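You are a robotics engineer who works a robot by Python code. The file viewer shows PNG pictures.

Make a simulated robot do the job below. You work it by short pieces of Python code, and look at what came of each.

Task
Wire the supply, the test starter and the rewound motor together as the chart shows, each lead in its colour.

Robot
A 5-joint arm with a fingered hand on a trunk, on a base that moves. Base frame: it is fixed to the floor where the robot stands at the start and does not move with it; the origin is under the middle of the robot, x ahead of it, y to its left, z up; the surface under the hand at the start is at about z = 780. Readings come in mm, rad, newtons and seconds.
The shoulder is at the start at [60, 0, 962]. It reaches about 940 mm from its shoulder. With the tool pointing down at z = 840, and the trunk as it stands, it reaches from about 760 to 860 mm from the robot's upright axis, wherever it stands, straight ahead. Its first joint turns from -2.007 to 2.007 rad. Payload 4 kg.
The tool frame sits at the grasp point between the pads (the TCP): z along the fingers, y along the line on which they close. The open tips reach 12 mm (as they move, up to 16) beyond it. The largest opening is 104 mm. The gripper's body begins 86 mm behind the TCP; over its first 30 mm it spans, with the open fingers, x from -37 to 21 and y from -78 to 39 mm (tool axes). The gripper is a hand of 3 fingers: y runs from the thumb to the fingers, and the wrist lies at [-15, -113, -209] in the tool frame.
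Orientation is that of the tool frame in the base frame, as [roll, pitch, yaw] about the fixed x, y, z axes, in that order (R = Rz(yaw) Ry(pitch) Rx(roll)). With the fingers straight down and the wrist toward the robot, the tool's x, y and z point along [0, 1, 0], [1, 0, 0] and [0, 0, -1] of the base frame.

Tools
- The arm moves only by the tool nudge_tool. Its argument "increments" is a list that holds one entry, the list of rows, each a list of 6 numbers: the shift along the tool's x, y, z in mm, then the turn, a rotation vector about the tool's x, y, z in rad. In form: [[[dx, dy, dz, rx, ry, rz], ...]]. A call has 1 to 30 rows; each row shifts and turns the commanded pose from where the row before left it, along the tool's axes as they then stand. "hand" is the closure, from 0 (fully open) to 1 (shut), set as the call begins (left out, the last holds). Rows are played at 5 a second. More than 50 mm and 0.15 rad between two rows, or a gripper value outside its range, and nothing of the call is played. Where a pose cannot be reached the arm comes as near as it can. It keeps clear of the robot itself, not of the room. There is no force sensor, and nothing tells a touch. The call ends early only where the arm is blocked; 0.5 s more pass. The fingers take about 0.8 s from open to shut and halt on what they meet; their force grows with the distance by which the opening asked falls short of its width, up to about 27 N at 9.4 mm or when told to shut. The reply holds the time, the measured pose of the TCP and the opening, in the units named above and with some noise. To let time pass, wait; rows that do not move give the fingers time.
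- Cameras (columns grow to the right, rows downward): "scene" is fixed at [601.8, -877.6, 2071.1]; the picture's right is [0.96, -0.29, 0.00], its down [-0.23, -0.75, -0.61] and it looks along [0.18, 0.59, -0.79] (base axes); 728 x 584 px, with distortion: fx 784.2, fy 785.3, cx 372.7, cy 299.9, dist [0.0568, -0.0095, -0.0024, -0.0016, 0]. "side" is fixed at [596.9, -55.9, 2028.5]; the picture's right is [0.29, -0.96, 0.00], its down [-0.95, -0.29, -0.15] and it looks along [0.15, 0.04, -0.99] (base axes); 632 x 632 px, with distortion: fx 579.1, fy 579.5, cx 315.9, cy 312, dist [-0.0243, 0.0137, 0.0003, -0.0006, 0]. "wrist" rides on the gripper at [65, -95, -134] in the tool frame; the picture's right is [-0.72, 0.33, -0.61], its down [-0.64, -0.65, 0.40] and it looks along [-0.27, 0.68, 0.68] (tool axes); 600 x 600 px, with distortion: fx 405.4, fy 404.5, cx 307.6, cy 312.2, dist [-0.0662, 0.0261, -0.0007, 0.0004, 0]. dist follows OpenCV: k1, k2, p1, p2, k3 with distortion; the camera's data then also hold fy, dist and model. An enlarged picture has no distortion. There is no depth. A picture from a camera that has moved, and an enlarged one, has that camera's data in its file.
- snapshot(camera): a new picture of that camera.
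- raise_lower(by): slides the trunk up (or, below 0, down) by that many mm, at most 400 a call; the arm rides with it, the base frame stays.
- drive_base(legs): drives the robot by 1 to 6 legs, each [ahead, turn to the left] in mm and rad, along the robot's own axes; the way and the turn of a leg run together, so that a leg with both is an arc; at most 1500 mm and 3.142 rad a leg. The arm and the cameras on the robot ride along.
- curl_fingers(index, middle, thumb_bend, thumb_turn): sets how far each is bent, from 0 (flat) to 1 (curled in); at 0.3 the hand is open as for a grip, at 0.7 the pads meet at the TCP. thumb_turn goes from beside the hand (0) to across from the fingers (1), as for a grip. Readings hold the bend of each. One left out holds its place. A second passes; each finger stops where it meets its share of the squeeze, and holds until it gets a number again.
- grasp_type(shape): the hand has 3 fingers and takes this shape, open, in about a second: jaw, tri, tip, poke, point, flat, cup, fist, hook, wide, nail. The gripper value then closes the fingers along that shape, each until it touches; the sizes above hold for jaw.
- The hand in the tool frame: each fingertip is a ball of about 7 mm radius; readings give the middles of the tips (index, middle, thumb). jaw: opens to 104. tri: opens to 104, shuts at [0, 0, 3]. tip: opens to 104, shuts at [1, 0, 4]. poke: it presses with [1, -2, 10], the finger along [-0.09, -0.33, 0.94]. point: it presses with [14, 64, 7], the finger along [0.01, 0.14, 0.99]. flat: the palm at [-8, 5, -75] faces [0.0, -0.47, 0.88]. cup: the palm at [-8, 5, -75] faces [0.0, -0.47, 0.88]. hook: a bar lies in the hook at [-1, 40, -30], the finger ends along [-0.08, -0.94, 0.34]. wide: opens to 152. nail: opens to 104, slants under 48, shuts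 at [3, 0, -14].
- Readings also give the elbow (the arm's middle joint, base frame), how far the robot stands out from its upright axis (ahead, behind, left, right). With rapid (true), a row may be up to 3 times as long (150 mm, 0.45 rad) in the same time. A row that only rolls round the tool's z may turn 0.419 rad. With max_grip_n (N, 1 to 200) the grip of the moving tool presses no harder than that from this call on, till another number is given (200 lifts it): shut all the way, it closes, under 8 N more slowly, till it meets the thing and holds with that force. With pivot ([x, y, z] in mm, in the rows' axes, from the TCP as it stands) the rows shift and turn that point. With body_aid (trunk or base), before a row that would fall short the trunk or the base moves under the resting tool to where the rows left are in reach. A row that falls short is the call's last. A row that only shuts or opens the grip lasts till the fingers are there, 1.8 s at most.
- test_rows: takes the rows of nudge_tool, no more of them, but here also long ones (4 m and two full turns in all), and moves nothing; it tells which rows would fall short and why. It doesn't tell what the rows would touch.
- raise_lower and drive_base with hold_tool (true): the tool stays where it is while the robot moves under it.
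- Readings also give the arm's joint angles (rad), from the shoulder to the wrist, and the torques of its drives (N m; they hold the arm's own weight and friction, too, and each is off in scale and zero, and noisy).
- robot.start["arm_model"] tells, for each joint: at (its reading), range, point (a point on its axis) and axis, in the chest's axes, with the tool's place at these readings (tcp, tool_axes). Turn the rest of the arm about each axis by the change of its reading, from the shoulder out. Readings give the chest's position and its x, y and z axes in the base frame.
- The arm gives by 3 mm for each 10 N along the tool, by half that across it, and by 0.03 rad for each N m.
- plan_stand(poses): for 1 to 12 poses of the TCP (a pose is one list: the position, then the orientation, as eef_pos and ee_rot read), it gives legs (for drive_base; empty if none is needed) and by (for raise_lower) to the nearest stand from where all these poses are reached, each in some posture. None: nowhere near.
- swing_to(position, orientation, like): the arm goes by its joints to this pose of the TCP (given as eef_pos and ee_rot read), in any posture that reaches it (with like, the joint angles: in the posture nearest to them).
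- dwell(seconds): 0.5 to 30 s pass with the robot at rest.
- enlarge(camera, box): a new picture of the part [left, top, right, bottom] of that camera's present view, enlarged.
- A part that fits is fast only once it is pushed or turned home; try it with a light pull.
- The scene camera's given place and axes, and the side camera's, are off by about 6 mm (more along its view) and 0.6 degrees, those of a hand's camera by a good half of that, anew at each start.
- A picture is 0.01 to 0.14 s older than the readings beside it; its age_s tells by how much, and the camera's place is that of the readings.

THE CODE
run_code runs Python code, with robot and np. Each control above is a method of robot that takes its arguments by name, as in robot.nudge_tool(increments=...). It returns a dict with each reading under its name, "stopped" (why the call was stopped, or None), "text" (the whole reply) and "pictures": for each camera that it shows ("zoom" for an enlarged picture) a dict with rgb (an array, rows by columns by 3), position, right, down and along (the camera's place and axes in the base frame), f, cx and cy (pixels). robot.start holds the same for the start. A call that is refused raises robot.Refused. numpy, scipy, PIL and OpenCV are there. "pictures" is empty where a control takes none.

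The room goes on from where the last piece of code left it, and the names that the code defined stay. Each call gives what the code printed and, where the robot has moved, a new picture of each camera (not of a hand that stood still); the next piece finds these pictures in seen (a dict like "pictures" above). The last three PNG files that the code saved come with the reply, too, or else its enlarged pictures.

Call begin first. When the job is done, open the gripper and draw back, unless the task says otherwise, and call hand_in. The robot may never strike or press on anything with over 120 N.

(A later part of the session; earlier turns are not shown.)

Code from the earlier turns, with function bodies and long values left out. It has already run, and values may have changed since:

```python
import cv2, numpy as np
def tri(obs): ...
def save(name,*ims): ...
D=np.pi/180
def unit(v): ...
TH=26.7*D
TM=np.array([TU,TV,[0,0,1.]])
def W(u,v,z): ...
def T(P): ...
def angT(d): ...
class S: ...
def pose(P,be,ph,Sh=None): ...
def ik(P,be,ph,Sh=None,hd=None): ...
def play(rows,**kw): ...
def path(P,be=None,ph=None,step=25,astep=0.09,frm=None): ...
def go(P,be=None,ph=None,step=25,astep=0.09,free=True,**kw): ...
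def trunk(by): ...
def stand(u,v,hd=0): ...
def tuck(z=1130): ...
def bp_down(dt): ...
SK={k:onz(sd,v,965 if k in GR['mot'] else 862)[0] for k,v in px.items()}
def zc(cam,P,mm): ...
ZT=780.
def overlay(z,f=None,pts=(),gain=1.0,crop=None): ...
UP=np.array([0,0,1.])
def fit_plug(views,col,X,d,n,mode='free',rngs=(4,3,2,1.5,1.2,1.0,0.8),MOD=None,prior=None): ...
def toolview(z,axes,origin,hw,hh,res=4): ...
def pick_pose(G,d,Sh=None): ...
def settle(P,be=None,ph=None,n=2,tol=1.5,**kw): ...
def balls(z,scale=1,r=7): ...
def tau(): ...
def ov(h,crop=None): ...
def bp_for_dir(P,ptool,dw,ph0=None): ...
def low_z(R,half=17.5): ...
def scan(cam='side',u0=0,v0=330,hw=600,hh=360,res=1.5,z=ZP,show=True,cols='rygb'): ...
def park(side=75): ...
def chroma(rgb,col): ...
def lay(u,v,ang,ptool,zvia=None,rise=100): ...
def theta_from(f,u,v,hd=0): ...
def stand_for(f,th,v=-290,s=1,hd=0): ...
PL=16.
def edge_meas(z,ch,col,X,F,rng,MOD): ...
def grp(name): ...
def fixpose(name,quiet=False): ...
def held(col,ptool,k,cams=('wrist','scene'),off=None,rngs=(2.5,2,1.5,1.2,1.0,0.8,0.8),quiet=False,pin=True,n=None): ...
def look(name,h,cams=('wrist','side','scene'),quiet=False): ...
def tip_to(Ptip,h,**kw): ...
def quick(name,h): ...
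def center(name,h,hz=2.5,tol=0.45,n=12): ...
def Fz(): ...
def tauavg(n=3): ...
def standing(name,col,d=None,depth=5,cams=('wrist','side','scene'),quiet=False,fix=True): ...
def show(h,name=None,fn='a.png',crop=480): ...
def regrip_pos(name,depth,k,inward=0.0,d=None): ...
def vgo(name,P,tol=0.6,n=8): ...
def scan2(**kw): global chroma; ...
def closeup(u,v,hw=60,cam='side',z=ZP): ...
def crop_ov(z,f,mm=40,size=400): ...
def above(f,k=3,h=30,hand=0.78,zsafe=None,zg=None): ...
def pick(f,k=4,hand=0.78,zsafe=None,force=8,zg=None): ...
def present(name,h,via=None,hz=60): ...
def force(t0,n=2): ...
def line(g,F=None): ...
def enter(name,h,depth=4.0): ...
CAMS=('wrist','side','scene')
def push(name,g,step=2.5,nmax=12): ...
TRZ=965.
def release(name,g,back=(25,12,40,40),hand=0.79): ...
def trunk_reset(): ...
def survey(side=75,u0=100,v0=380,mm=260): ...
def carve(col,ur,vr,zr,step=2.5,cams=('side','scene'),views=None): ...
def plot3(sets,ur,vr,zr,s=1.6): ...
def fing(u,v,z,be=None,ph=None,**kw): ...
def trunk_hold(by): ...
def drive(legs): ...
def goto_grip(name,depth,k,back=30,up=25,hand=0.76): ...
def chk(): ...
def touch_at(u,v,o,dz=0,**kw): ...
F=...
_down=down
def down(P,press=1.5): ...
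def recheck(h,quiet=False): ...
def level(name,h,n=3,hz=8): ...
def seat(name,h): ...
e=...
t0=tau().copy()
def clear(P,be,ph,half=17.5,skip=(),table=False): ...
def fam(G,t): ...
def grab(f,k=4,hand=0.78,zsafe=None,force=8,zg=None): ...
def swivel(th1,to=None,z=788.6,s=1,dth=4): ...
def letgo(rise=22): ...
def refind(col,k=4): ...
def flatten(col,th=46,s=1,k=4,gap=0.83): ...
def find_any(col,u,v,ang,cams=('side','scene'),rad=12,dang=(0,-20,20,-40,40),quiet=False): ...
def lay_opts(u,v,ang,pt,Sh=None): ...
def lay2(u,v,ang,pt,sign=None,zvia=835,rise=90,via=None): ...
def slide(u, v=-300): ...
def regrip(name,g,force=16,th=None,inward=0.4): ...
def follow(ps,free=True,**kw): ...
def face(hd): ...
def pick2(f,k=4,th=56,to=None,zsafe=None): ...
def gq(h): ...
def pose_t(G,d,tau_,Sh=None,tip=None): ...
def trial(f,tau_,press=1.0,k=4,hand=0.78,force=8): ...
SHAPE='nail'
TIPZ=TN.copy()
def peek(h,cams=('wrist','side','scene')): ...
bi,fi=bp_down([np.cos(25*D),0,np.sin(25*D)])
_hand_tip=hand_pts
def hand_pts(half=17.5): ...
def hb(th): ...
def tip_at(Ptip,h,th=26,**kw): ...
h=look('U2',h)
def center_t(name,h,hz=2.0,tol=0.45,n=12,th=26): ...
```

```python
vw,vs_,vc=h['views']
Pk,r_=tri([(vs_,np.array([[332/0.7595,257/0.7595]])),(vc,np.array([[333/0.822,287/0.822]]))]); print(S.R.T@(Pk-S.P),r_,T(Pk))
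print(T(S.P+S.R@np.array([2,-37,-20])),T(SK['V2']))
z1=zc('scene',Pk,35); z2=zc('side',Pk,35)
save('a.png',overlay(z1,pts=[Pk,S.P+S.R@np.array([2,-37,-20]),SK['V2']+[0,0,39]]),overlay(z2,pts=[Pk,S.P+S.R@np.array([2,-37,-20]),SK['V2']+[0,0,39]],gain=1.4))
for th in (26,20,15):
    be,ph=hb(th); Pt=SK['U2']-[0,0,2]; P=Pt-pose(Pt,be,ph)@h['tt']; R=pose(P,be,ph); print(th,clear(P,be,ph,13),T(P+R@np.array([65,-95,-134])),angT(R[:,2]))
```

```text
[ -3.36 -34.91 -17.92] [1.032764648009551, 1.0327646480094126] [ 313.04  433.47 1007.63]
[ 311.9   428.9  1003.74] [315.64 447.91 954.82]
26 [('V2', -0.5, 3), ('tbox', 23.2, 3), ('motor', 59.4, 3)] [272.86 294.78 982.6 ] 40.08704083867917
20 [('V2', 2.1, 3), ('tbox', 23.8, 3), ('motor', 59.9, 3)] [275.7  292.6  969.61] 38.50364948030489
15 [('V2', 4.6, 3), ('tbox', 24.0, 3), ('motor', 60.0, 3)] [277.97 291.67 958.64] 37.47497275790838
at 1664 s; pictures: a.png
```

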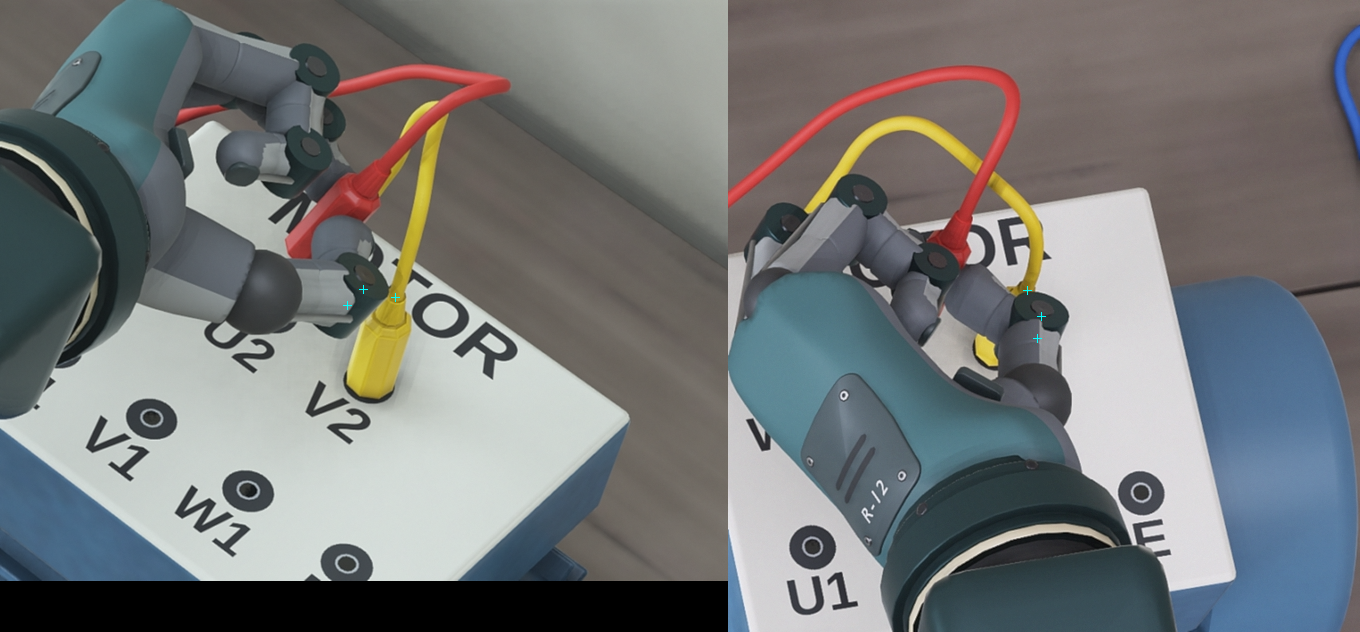

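```python
def hand_pts(half=17.5):
    if SHAPE=='tip': return _hand_tip(half)
    return np.array([[2,half,-14,8],[2,-half,-15,8],[2,half+18,-18,10],[2,-half-22,-18,9.5],[3,half+35,-40,11],[3,half+25,-58,11],[0,-half-22,-52,15],[-9,0,-38,10],[-11,40,-38,10],[-3,20,-70,22],[-3,-10,-100,32],[-8,-55,-145,40],[65,-95,-134,28],[-15,-113,-209,55]],float)
def tip_at(Ptip,h,th=26,**kw):
    be,ph=hb(th); P=Ptip-pose(Ptip,be,ph)@h['tt']; P=Ptip-pose(P,be,ph)@h['tt']
    c=min((clear(p,b,f_,13)[0] for p,b,f_ in path(P,be,ph,12)),key=lambda x:x[1])
    if c[1]<2: raise Exception('too close %s'%(c,))
    return go(P,be,ph,**kw)
e,h=center_t('U2',h,th=20); t0=tauavg(2); trunk(-(e[2]+1.8)); F=force(t0)
h2=look('U2',h,cams=CAMS); print('F',F); show(h2,'U2')
```

```text
U2 tip-socket [ 0.81 -0.34  6.17] tilt [ -7.96 -16.1 ] w 7.6 P-Pc [-0.57  0.66  0.62]
  e [0.14 0.39 3.04]
fixpose ['U1', 'V1', 'W1'] d [ 0.68 -0.33 -0.3 ] [-0.01 -0.01  0.02] rms 0.02
held: theta 1.7 pt [ 1.   -0.08  0.03] k 4.8 off [-0.2  -1.64  2.17] tt [ 37.82  -4.53 -11.39] [56, 27, 51] 128 dil [-0.13 -0.04  0.04]
U2 tip-socket [-0.56 -0.3  -2.2 ] tilt [ -7.54 -16.85] w 7.7 P-Pc [-0.26  0.23 -0.12]
F [ 0.45  0.36 -0.45]
at 1670 s; pictures: scene, wrist, side, a.png
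```

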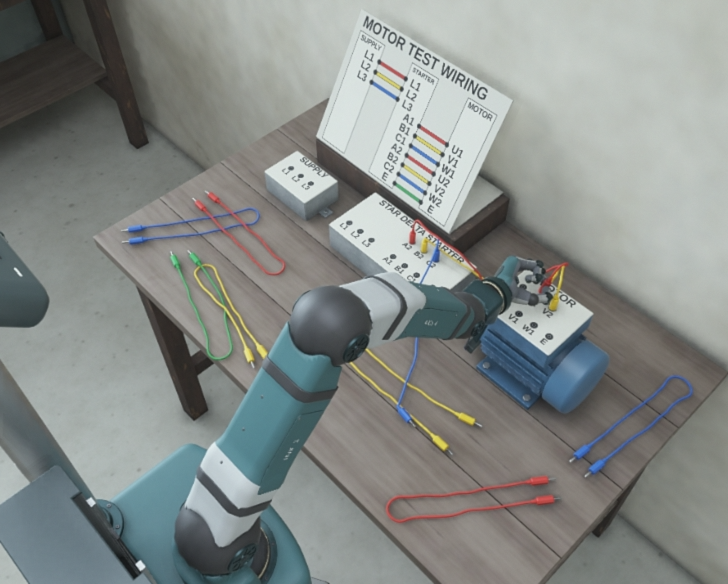

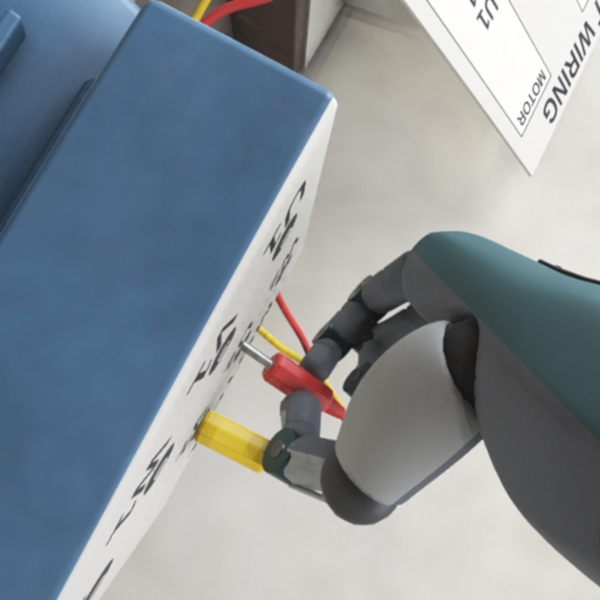

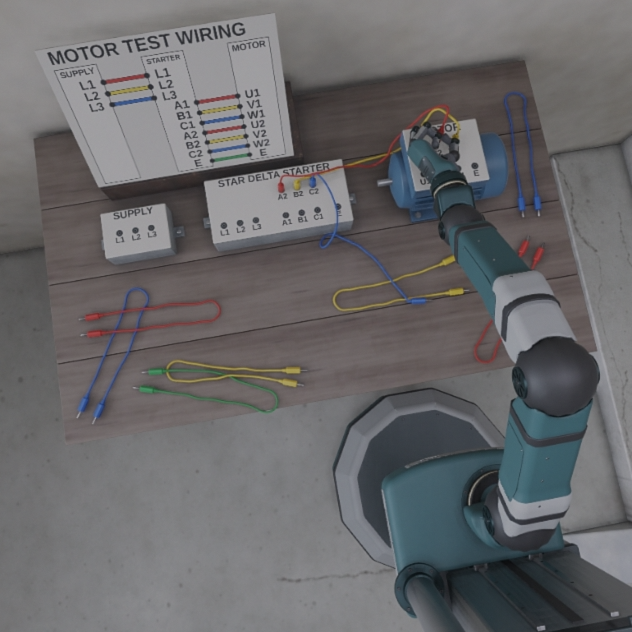

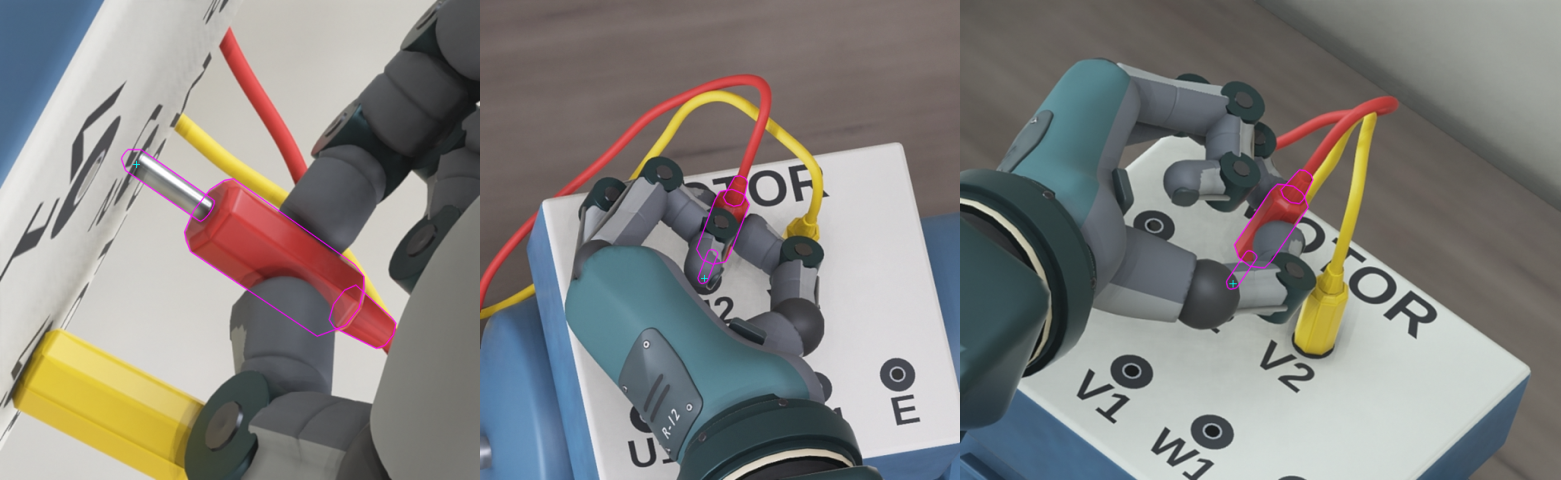

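```python
def upright(name,h,th=27,depth=4.5,n=3):
    gp=TIPZ+h['off']; L=15+h['k']+PL; R=pose(S.Pc,S.be,S.ph); G0=S.Pc+R@gp; G1=SK[name]+[0,0,L-depth]-(S.P-S.Pc)*0.5; b0,f0=S.be,S.ph; b1,f1=hb(th); t0=tauavg(2); g=None
    for i in range(1,n+1):
        t=i/n; G=G0+(G1-G0)*t; be,ph=b0+(b1-b0)*t,f0+(f1-f0)*t; P=G-pose(G,be,ph)@gp; P=G-pose(P,be,ph)@gp
        go(P,be,ph,free=False,step=3); F=force(t0); d=unit(SK[name]-G); g=standing(name,h['col'],d=d,depth=L-np.linalg.norm(SK[name]-G),quiet=True,cams=CAMS); line(g,F)
        if g['depth']<0.8: raise Exception('pin left the mouth')
    return g
g=upright('U2',h2); show(g,'U2')
```

```text
depth 2.7 tilt [ -3.1 -11.7] k 4.6 off [-0.5 -1.6  2. ] [50, 25, 48] 119 w 7.6 F [-0.  -0.   1.1] give 0.1
  depth 2.8 tilt [-1.7 -6.7] k 4.2 off [-0.7 -1.7  1.8] [60, 17, 45] 120 w 7.8 F [-0.3  0.2  1.5] give -0.0
  depth 3.3 tilt [ 0.2 -0.4] k 4.3 off [-0.9 -1.6  1.8] [65, 13, 41] 118 w 7.9 F [-0.8 -0.2  1.1] give -0.2
at 1678 s; pictures: scene, wrist, side, a.png
```

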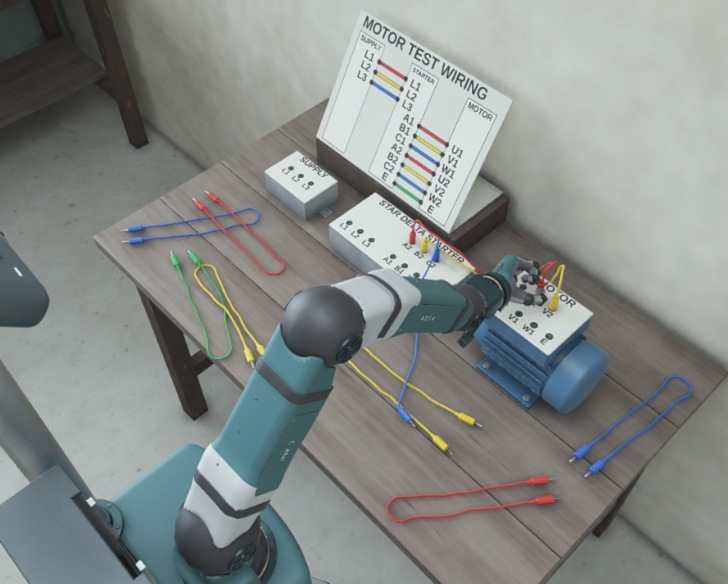

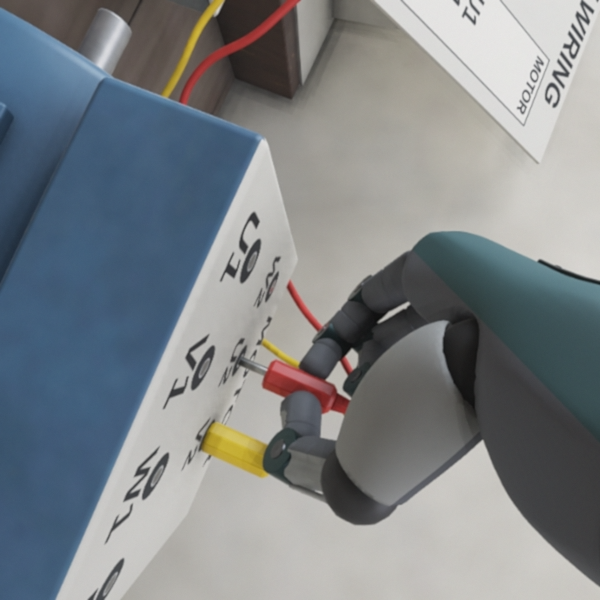

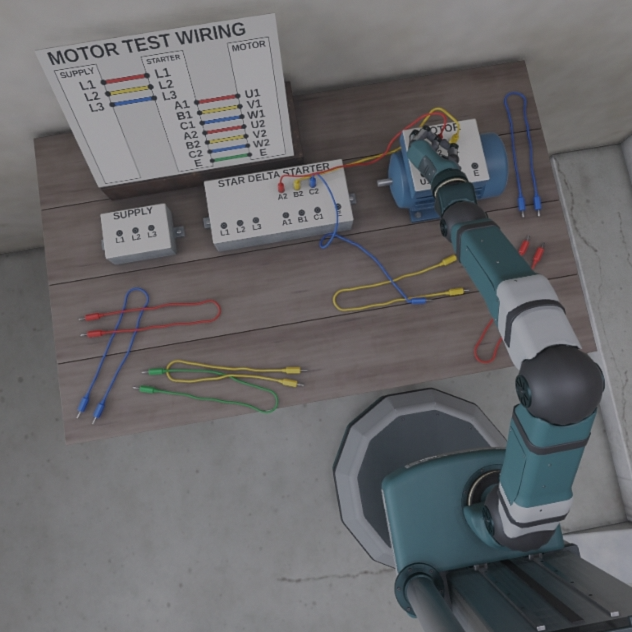

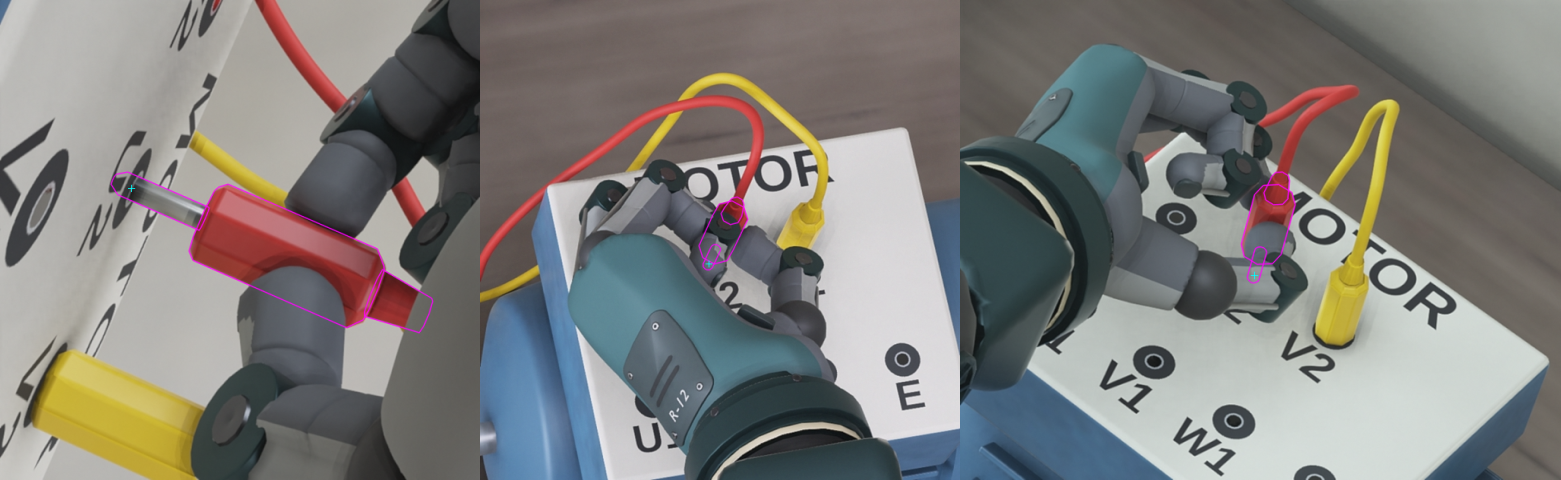

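```python
play([[0]*6]*3,hand=1.0,max_grip_n=16); g=standing('U2','r',depth=g['depth'],quiet=True,cams=CAMS); line(g)
g,ok=push('U2',g); print(ok); show(g,'U2')
```

```text
depth 3.2 tilt [ 0.4 -0.3] k 4.2 off [-0.9 -1.7  1.7] [64, 17, 40] 120 w 7.6 F None give -0.2
  depth 5.1 tilt [ 1.8 -2.5] k 5.2 off [-0.8 -1.5  1.5] [65, 14, 37] 109 w 5.9 F [-1.1  1.9  2.3] give 1.3
  depth 8.1 tilt [-0.   0.5] k 3.8 off [-0.9 -2.1  1.7] [64, 16, 33] 108 w 6.6 F [ 1.  -2.3 -0.3] give -0.4
  depth 8.9 tilt [0.2 1.1] k 3.2 off [-0.9 -2.1  1.7] [59, 17, 33] 107 w 6.5 F [ 0.5 -1.2  2.3] give 0.6
  depth 9.8 tilt [0.8 1.1] k 2.9 off [-0.8 -2.   1.5] [59, 17, 33] 107 w 6.5 F [ 0.4 -0.3  4.4] give 1.9
  depth 10.7 tilt [1.3 0.6] k 2.4 off [-0.8 -1.9  1.5] [61, 16, 34] 110 w 6.8 F [ 0.6 -0.4  6.9] give 3.0
  depth 11.7 tilt [1.2 0.9] k 2.0 off [-0.9 -1.8  1.5] [60, 18, 34] 111 w 6.9 F [-0.2  0.3  9. ] give 4.1
  depth 15.7 tilt [1.3 0.5] k 2.1 off [-0.8 -2.   1.3] [60, 18, 34] 110 w 6.8 F [ 1.3 -1.   7.2] give 2.7
  depth 15.7 tilt [1.4 0.3] k 2.0 off [-0.8 -2.   1.5] [58, 18, 35] 110 w 6.8 F [ 2.2 -0.1 10. ] give 5.0
True
at 1698 s; pictures: scene, wrist, side, a.png
```

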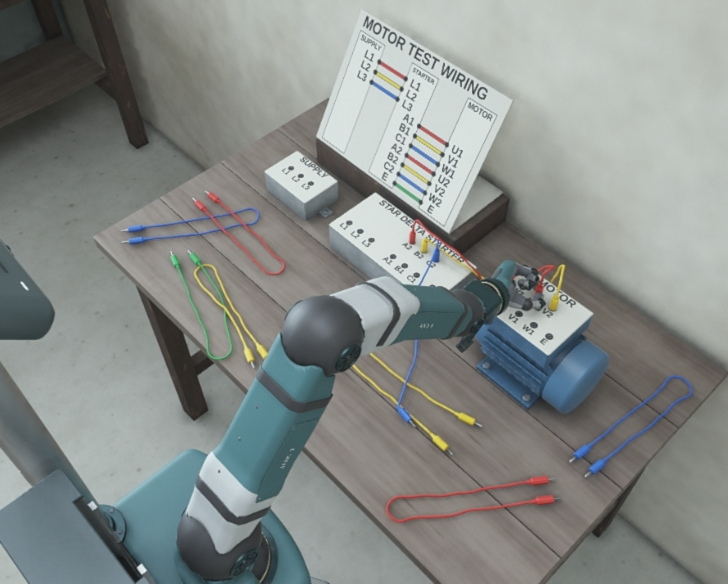

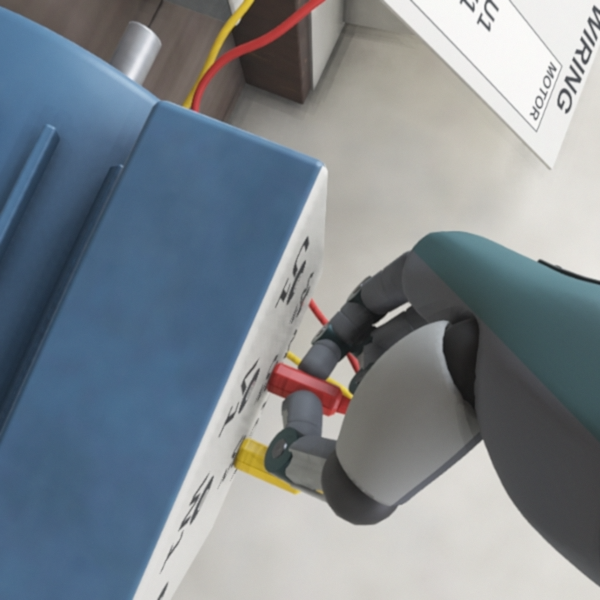

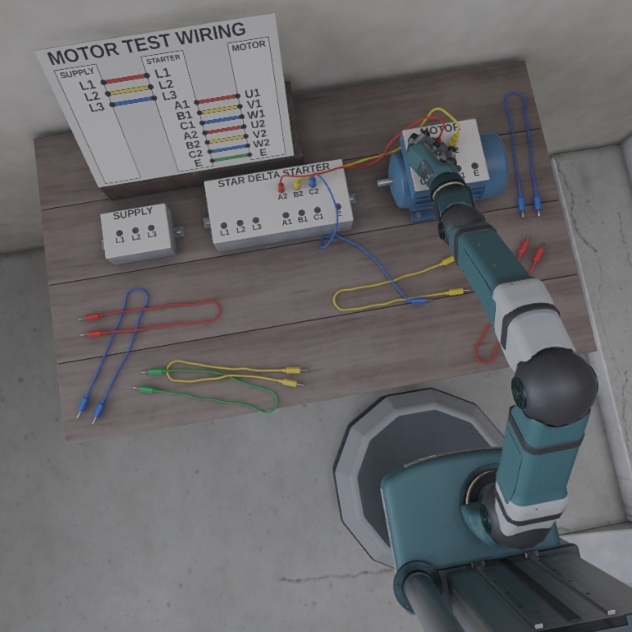

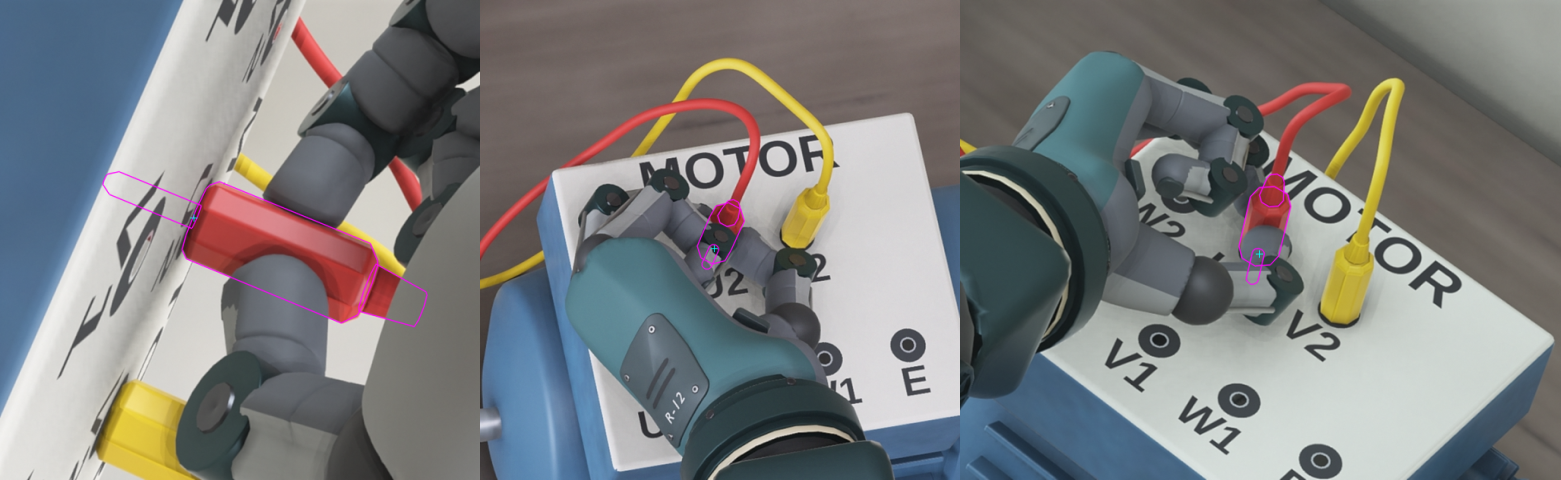

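```python
t=release('U2',g,hand=0.77); print(S.C[2]); go(S.Pc+[0,0,40]); trunk(TRZ-S.C[2]); park(-60)
fd,im=scan2(u0=150,v0=300,hw=420,hh=300); print(fd); save('b.png',im); save('c.png',zc('scene',W(150,420,900),220))
```

```text
pull test: depth 15.7 give 0.1
U2 final depth 15.9 [-0.41 -0.93] [86, 49, 64]
1026.8
[('r', 337.6, 526.5, -144.0), ('r', -30.9, 480.1, -178.0), ('r', 477.5, 251.4, 37.0), ('r', 506.3, 230.2, 37.0), ('y', 377.1, 526.4, -141.0), ('y', 5.4, 480.1, -171.0), ('y', 307.3, 251.7, 74.0), ('y', 307.0, 180.3, 92.0), ('y', -72.0, 72.0, 100.0), ('y', -83.5, 47.3, 110.0), ('b', 496.3, 352.9, -173.0), ('b', 531.8, 349.0, -173.0), ('b', 222.4, 174.3, 97.0)]
at 1714 s; pictures: scene, wrist, side, b.png, c.png
```

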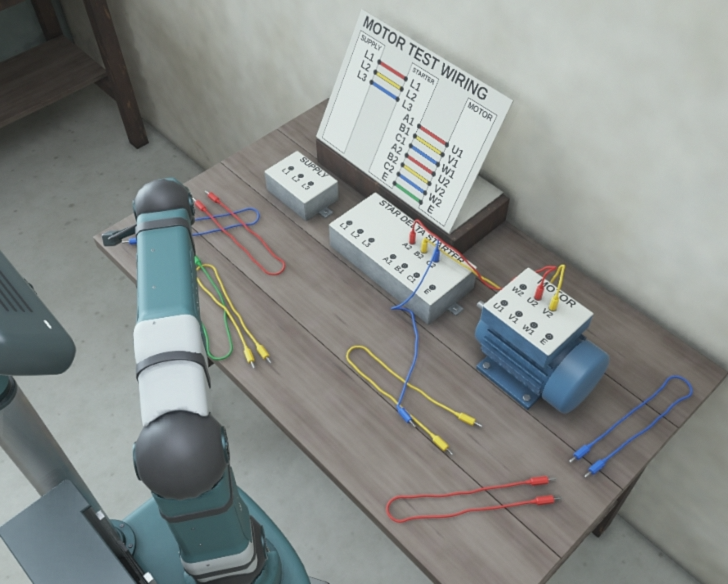

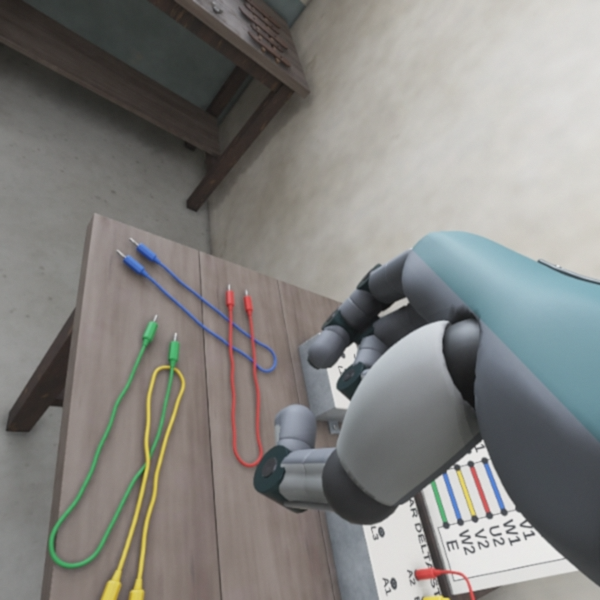

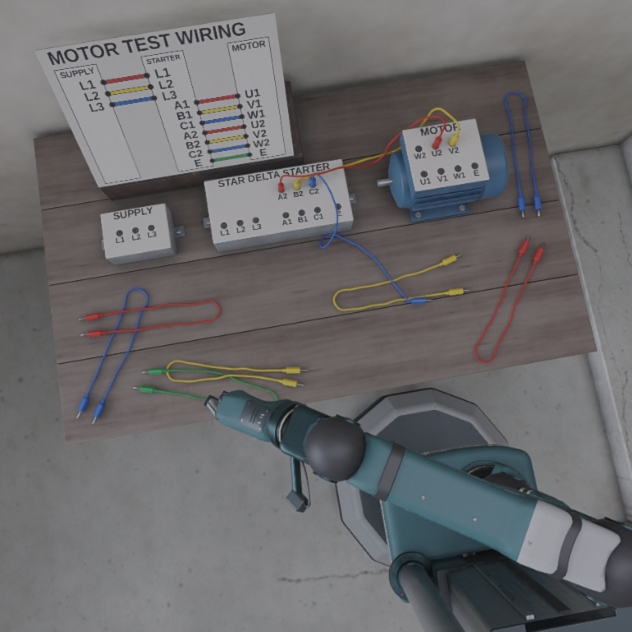

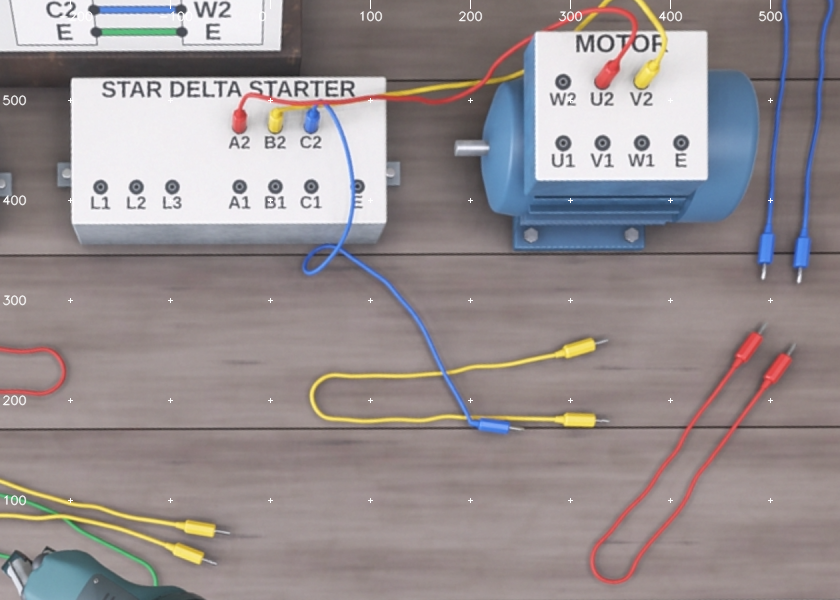

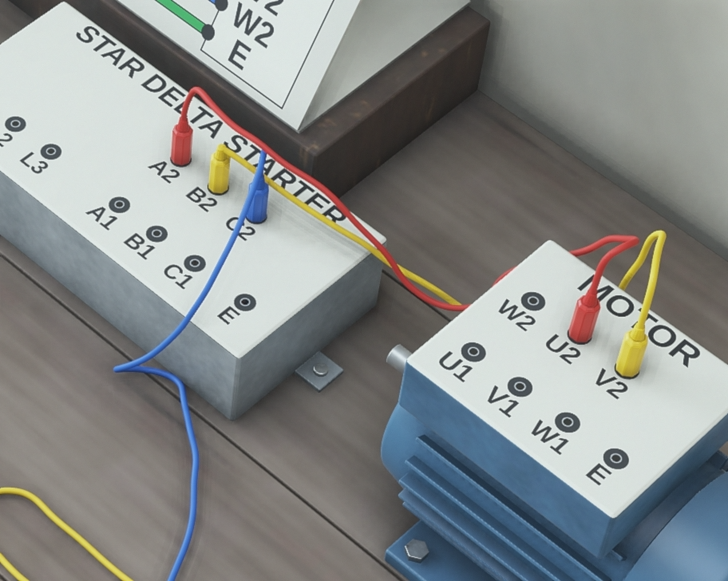

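```python
def low_z(R,half=17.5):
    H=hand_pts(half); return float(((H[:,:3]@R.T)[:,2]-H[:,3]).min())
f=find_any('b',222,174,97); save('a.png',closeup(222,174,45),*ov(f,crop=500))
P,be,ph,pt=pick_pose(f['C'],f['d']); print(be/D,ph/D,pt,ik(P,be,ph))
for p_ in (pt,np.array([-1.,0,0])):
  for ang in (-70,-85,-100):
    o=lay_opts(-60,200,ang,p_); print(ang,o[o[:,2]>0][:2],o[o[:,2]<0][:1])
```

```text
b C [223.45 174.35 786.5 ] ang 97.5 [77, 67] 132 med 0.08
142.33024072383571 12.71193046760531 [-0.99  0.   -0.13] [-0.05  0.22  0.    2.48  0.   -0.22  0.22]
-70 [] [[  26.46  210.   -112.95  -20.35  -21.43   20.36]]
-85 [] [[  21.61  210.   -128.14  -15.78  -15.92   16.87]]
-100 [] [[  16.62  210.   -144.61   -9.27  -11.27   13.84]]
-70 [] [[  27.6   210.   -116.08  -26.69  -20.21   19.6 ]]
-85 [] [[  23.06  210.   -130.6   -22.32  -15.14   16.37]]
-100 [] [[  18.37  210.   -146.45  -16.05  -10.85   13.56]]
at 1714 s; pictures: a.png
```

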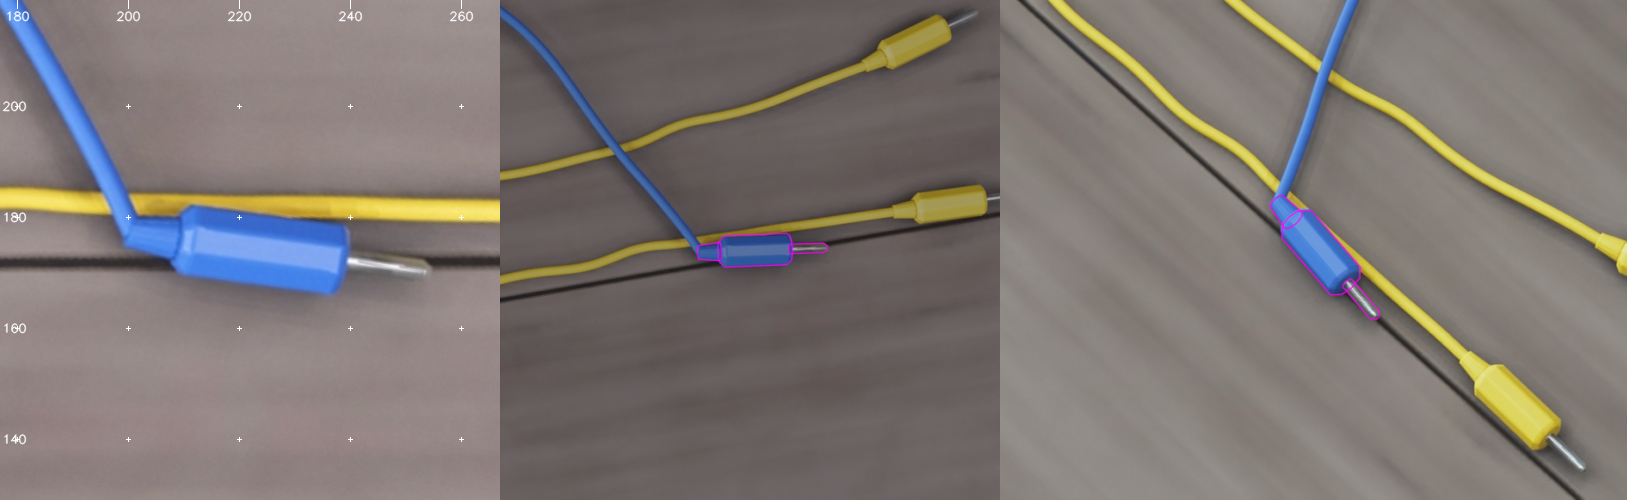

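```python
OPEN=0.77
go(W(150,170,950),140*D,10*D,step=40,astep=0.13)
G=f['C']-2*f['d']; G[2]=793.5; P,be,ph,pt=pick_pose(G,f['d']); y=pose(P,be,ph)[:,1]
go(P+[0,0,30],be,ph,hand=OPEN); settle(P+[0,0,14]); go(P,step=5); go(P-y*22,step=4); go(P-y*19+[0,0,45],step=10)
f=find_any('b',222,157,97,cams=('wrist','scene')); save('a.png',*ov(f,crop=500))
```

```text
b C [218.04 160.69 786.5 ] ang 112.5 [66, 26] 80 med 0.10
at 1723 s; pictures: scene, wrist, side, a.png
```

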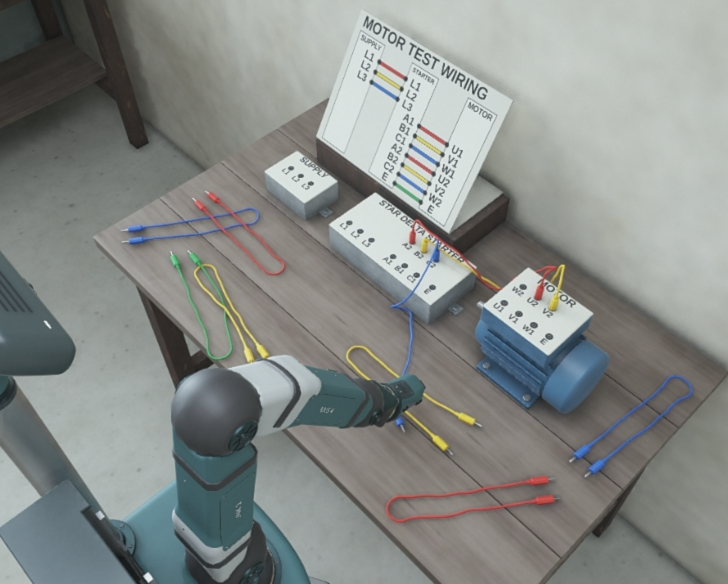

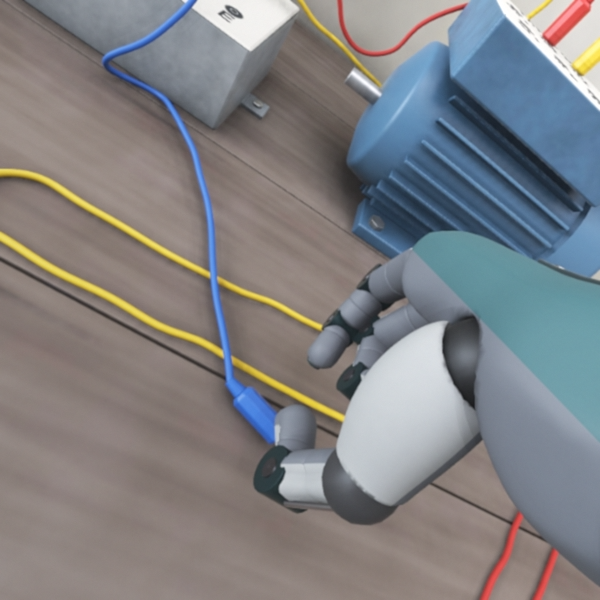

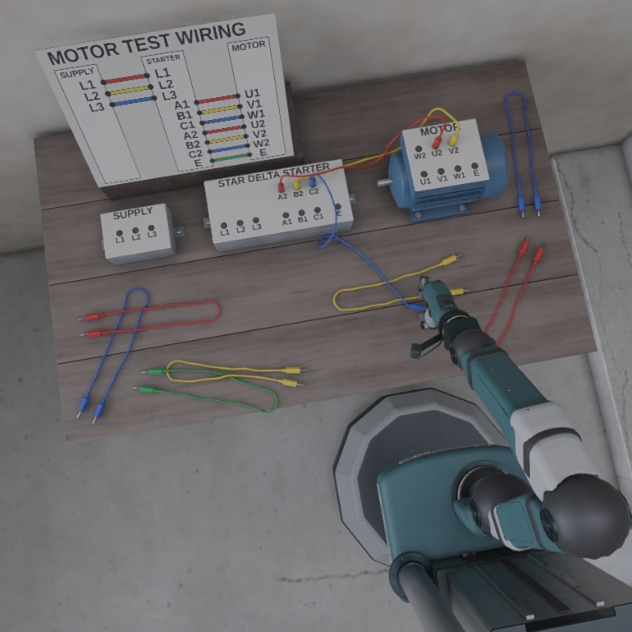

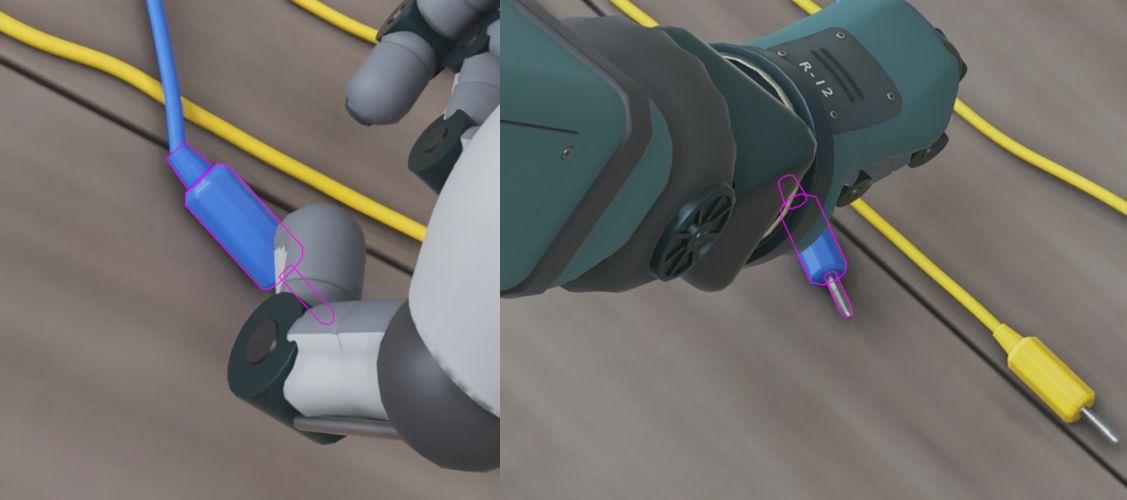

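```python
drive([[-80,0]])
G=f['C']-4*f['d']; G[2]=793.5; P,be,ph,pt=pick_pose(G,f['d']); y=pose(P,be,ph)[:,1]
go(P+[0,0,40],be,ph,hand=OPEN); settle(P+[0,0,14]); go(P,step=5); go(P-y*20,step=4); go(P-y*42-[0,0,3],step=4); go(P-y*38+[0,0,45],step=10)
c=T(f['C']-y*37); f=find_any('b',c[0],c[1],125,cams=('wrist','side'),rad=16); save('a.png',*ov(f,crop=500))
```

```text
b C [199.97 128.34 786.5 ] ang 136.7 [42, 68] 110 med 0.03
at 1732 s; pictures: scene, wrist, side, a.png
```

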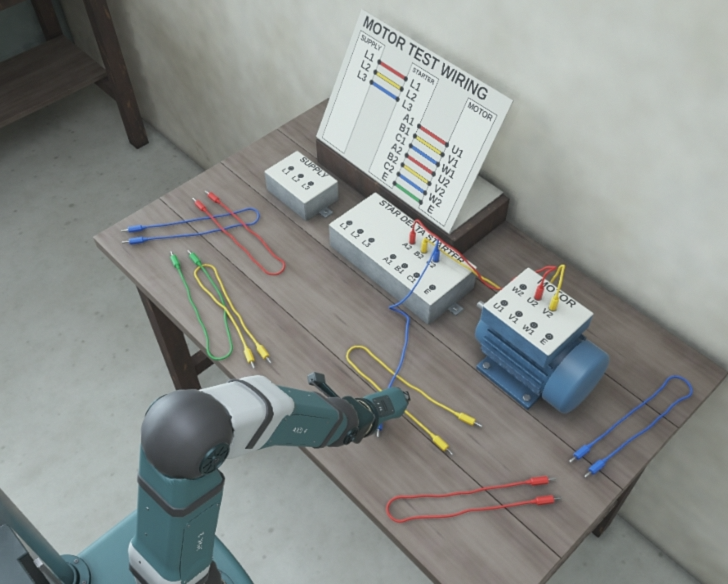

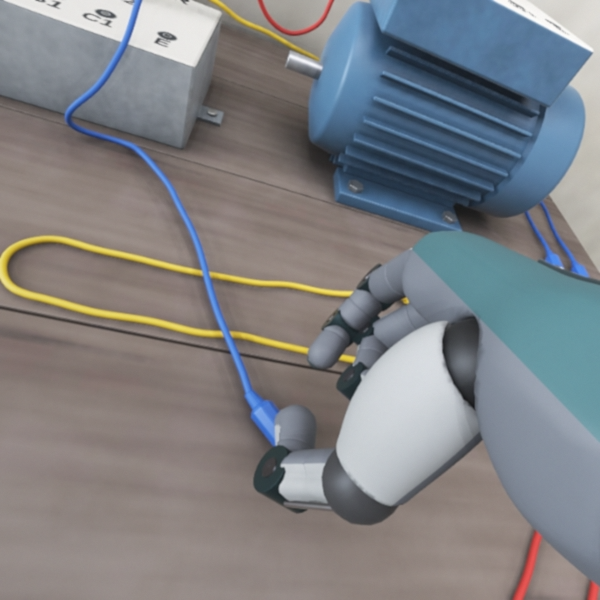

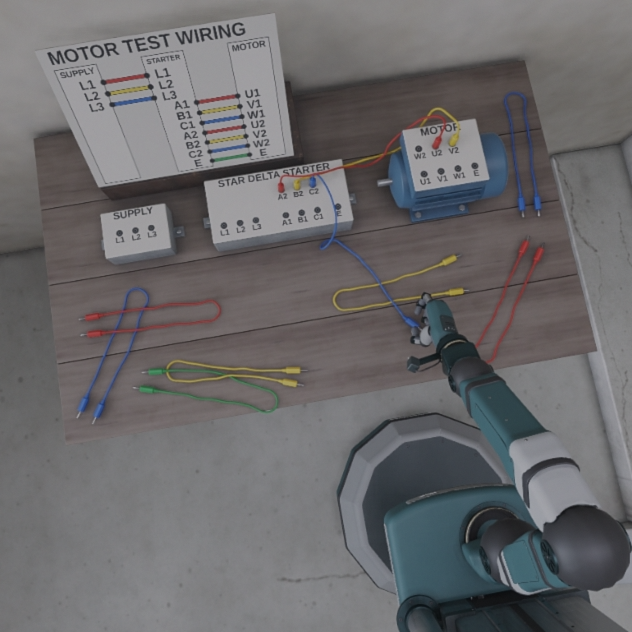

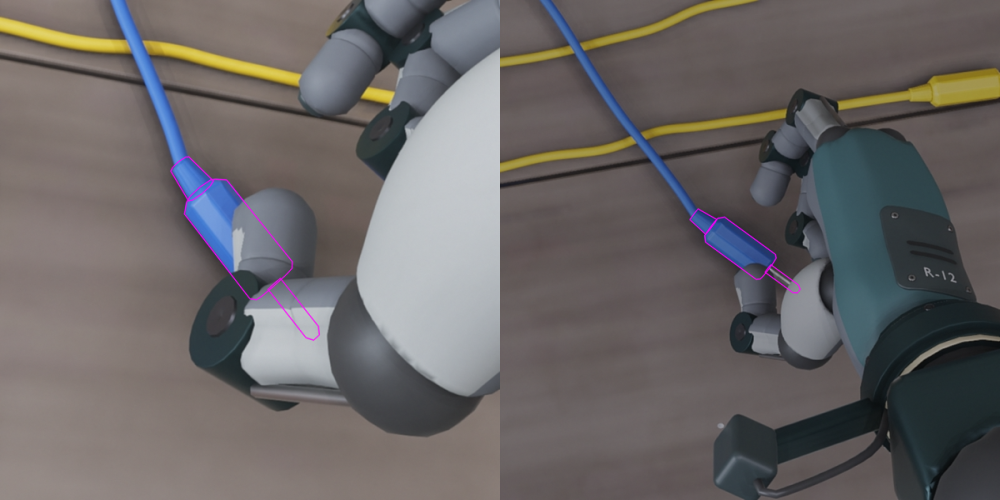

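```python
tuck(); stand(-40,-310,10)
print(theta_from(f,*T(S.C)[:2],(TH-S.hd)/D))
def pickN(f,k=4,zsafe=None,lift=25,press=0.8):
    P,be,ph,pt=above(f,k,20,OPEN,zsafe,zg=ZT+8); c=clear(P,be,ph); 
    if c[0][1]<5: raise Exception('pick too close %s'%c)
    z=zc('wrist',f['C'],40); g=fit_plug([z],f['col'],f['X'],f['d'],UP,'table',rngs=(3,2,1.5,1,0.8))
    if g is not None:
        dy=(g['C']-f['C'])@S.R[:,1]-(S.P-S.Pc)@S.R[:,1]; print('wrist check',(g['C']-f['C'])@TM.T,g['n'],'dy %.1f'%dy)
        if g['inl']>25 and abs(dy)<4: P=P+S.R[:,1]*dy*0.6
    _down(P,press); a=zc('wrist',S.P+S.R@TIPZ,35)
    play([[0]*6]*5,hand=1.0,max_grip_n=6); play([[0]*6],hand=1.0,max_grip_n=9)
    if lift: go(P+[0,0,8],step=4); go(P+[0,0,lift],step=8)
    print('w',S.w,S.r['fingertips'][0],S.r['fingertips'][2]); chk()
    h=held(f['col'],pt,k,cams=('wrist',),pin=False,off=np.array([0,-1.5,2.]),rngs=(4,3,2,1.5,1.2,1.0,0.8,0.8)); h['pre']=a; return h
```

```text
TCP(uvz) [  69.8   243.84 1134.7 ] radial 12.9 be 134.8 ph 0.2 w 23.8 q [ 0.03 -0.1   1.72  0.74  0.  ] base [ -40.84 -307.32  963.5 ] hd 11.7 t 1746.6
(np.float64(-9.462854625227719), np.float64(-1.0), array([ 0.4 ,  0.28,  0.  ,  2.41,  0.  , -0.2 ,  0.27]))
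at 1747 s; pictures: scene, wrist, side
```

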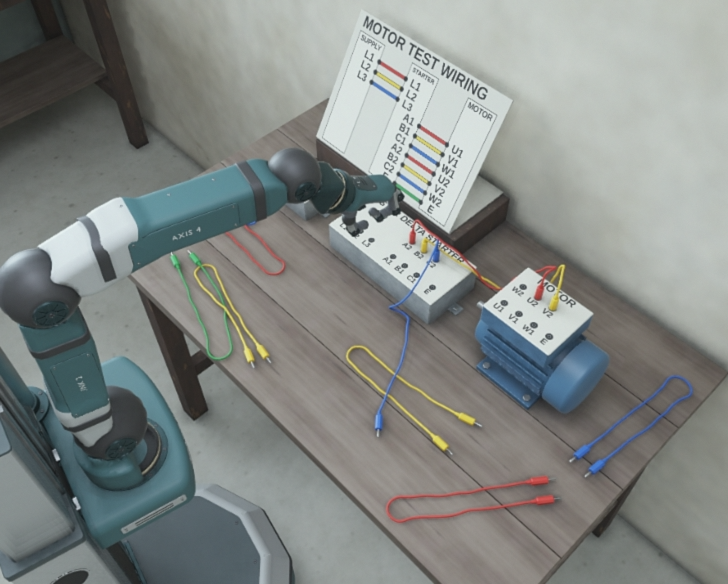

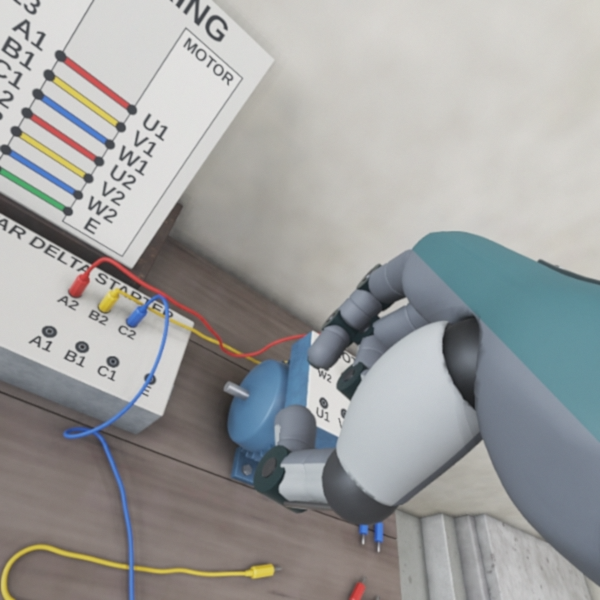

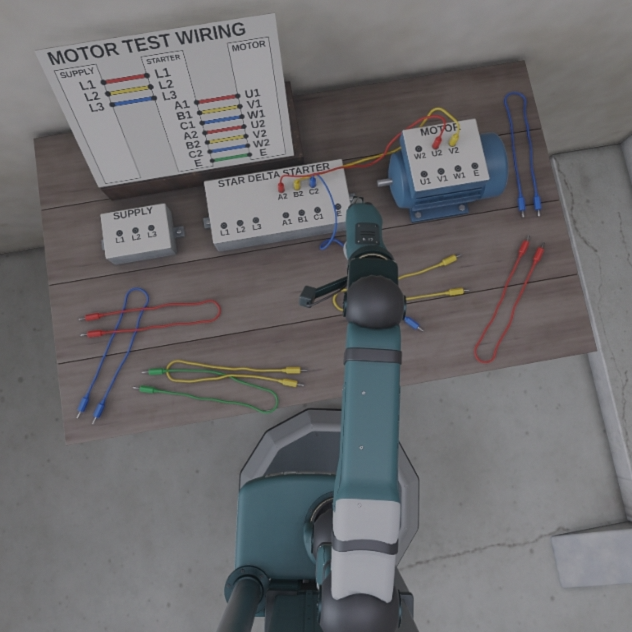

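```python
go(W(170,150,920),142*D,15*D,step=40,astep=0.13)
h=pickN(f,2); save('a.png',h['pre'],*ov(h))
for ang in (-105,-112,-120):
    o=lay_opts(-90,190,ang,h['pt']); print(ang,o[o[:,2]>0][:3])
```

```text
pick theta -9.6 s -1.0 be 142.0 ph 15.7 q [ 0.39  0.27  0.    2.41  0.   -0.2   0.27]
big err [ 3.86 -1.73  0.68]
wrist check [-0.41 -0.07  0.  ] [63] dy 0.4
down err [ 0.62 -0.21 -0.42] Fz 1.2
w 6.5 [4.0, 10.4, -13.0] [3.8, -14.0, -15.5]
held: theta -13.9 pt [-0.97  0.   -0.24] k 1.5 off [-0.8  -1.15  3.2 ] tt [-30.    -1.01 -19.17] [65] 60 dil [0.08]
Traceback (most recent call last):
  File "code141", line 4, in <module>
    o=lay_opts(-90,190,ang,h['pt']); print(ang,o[o[:,2]>0][:3])
                                                 ~^^^^^
IndexError: too many indices for array: array is 1-dimensional, but 2 were indexed
at 1758 s; pictures: scene, wrist, side, a.png
```

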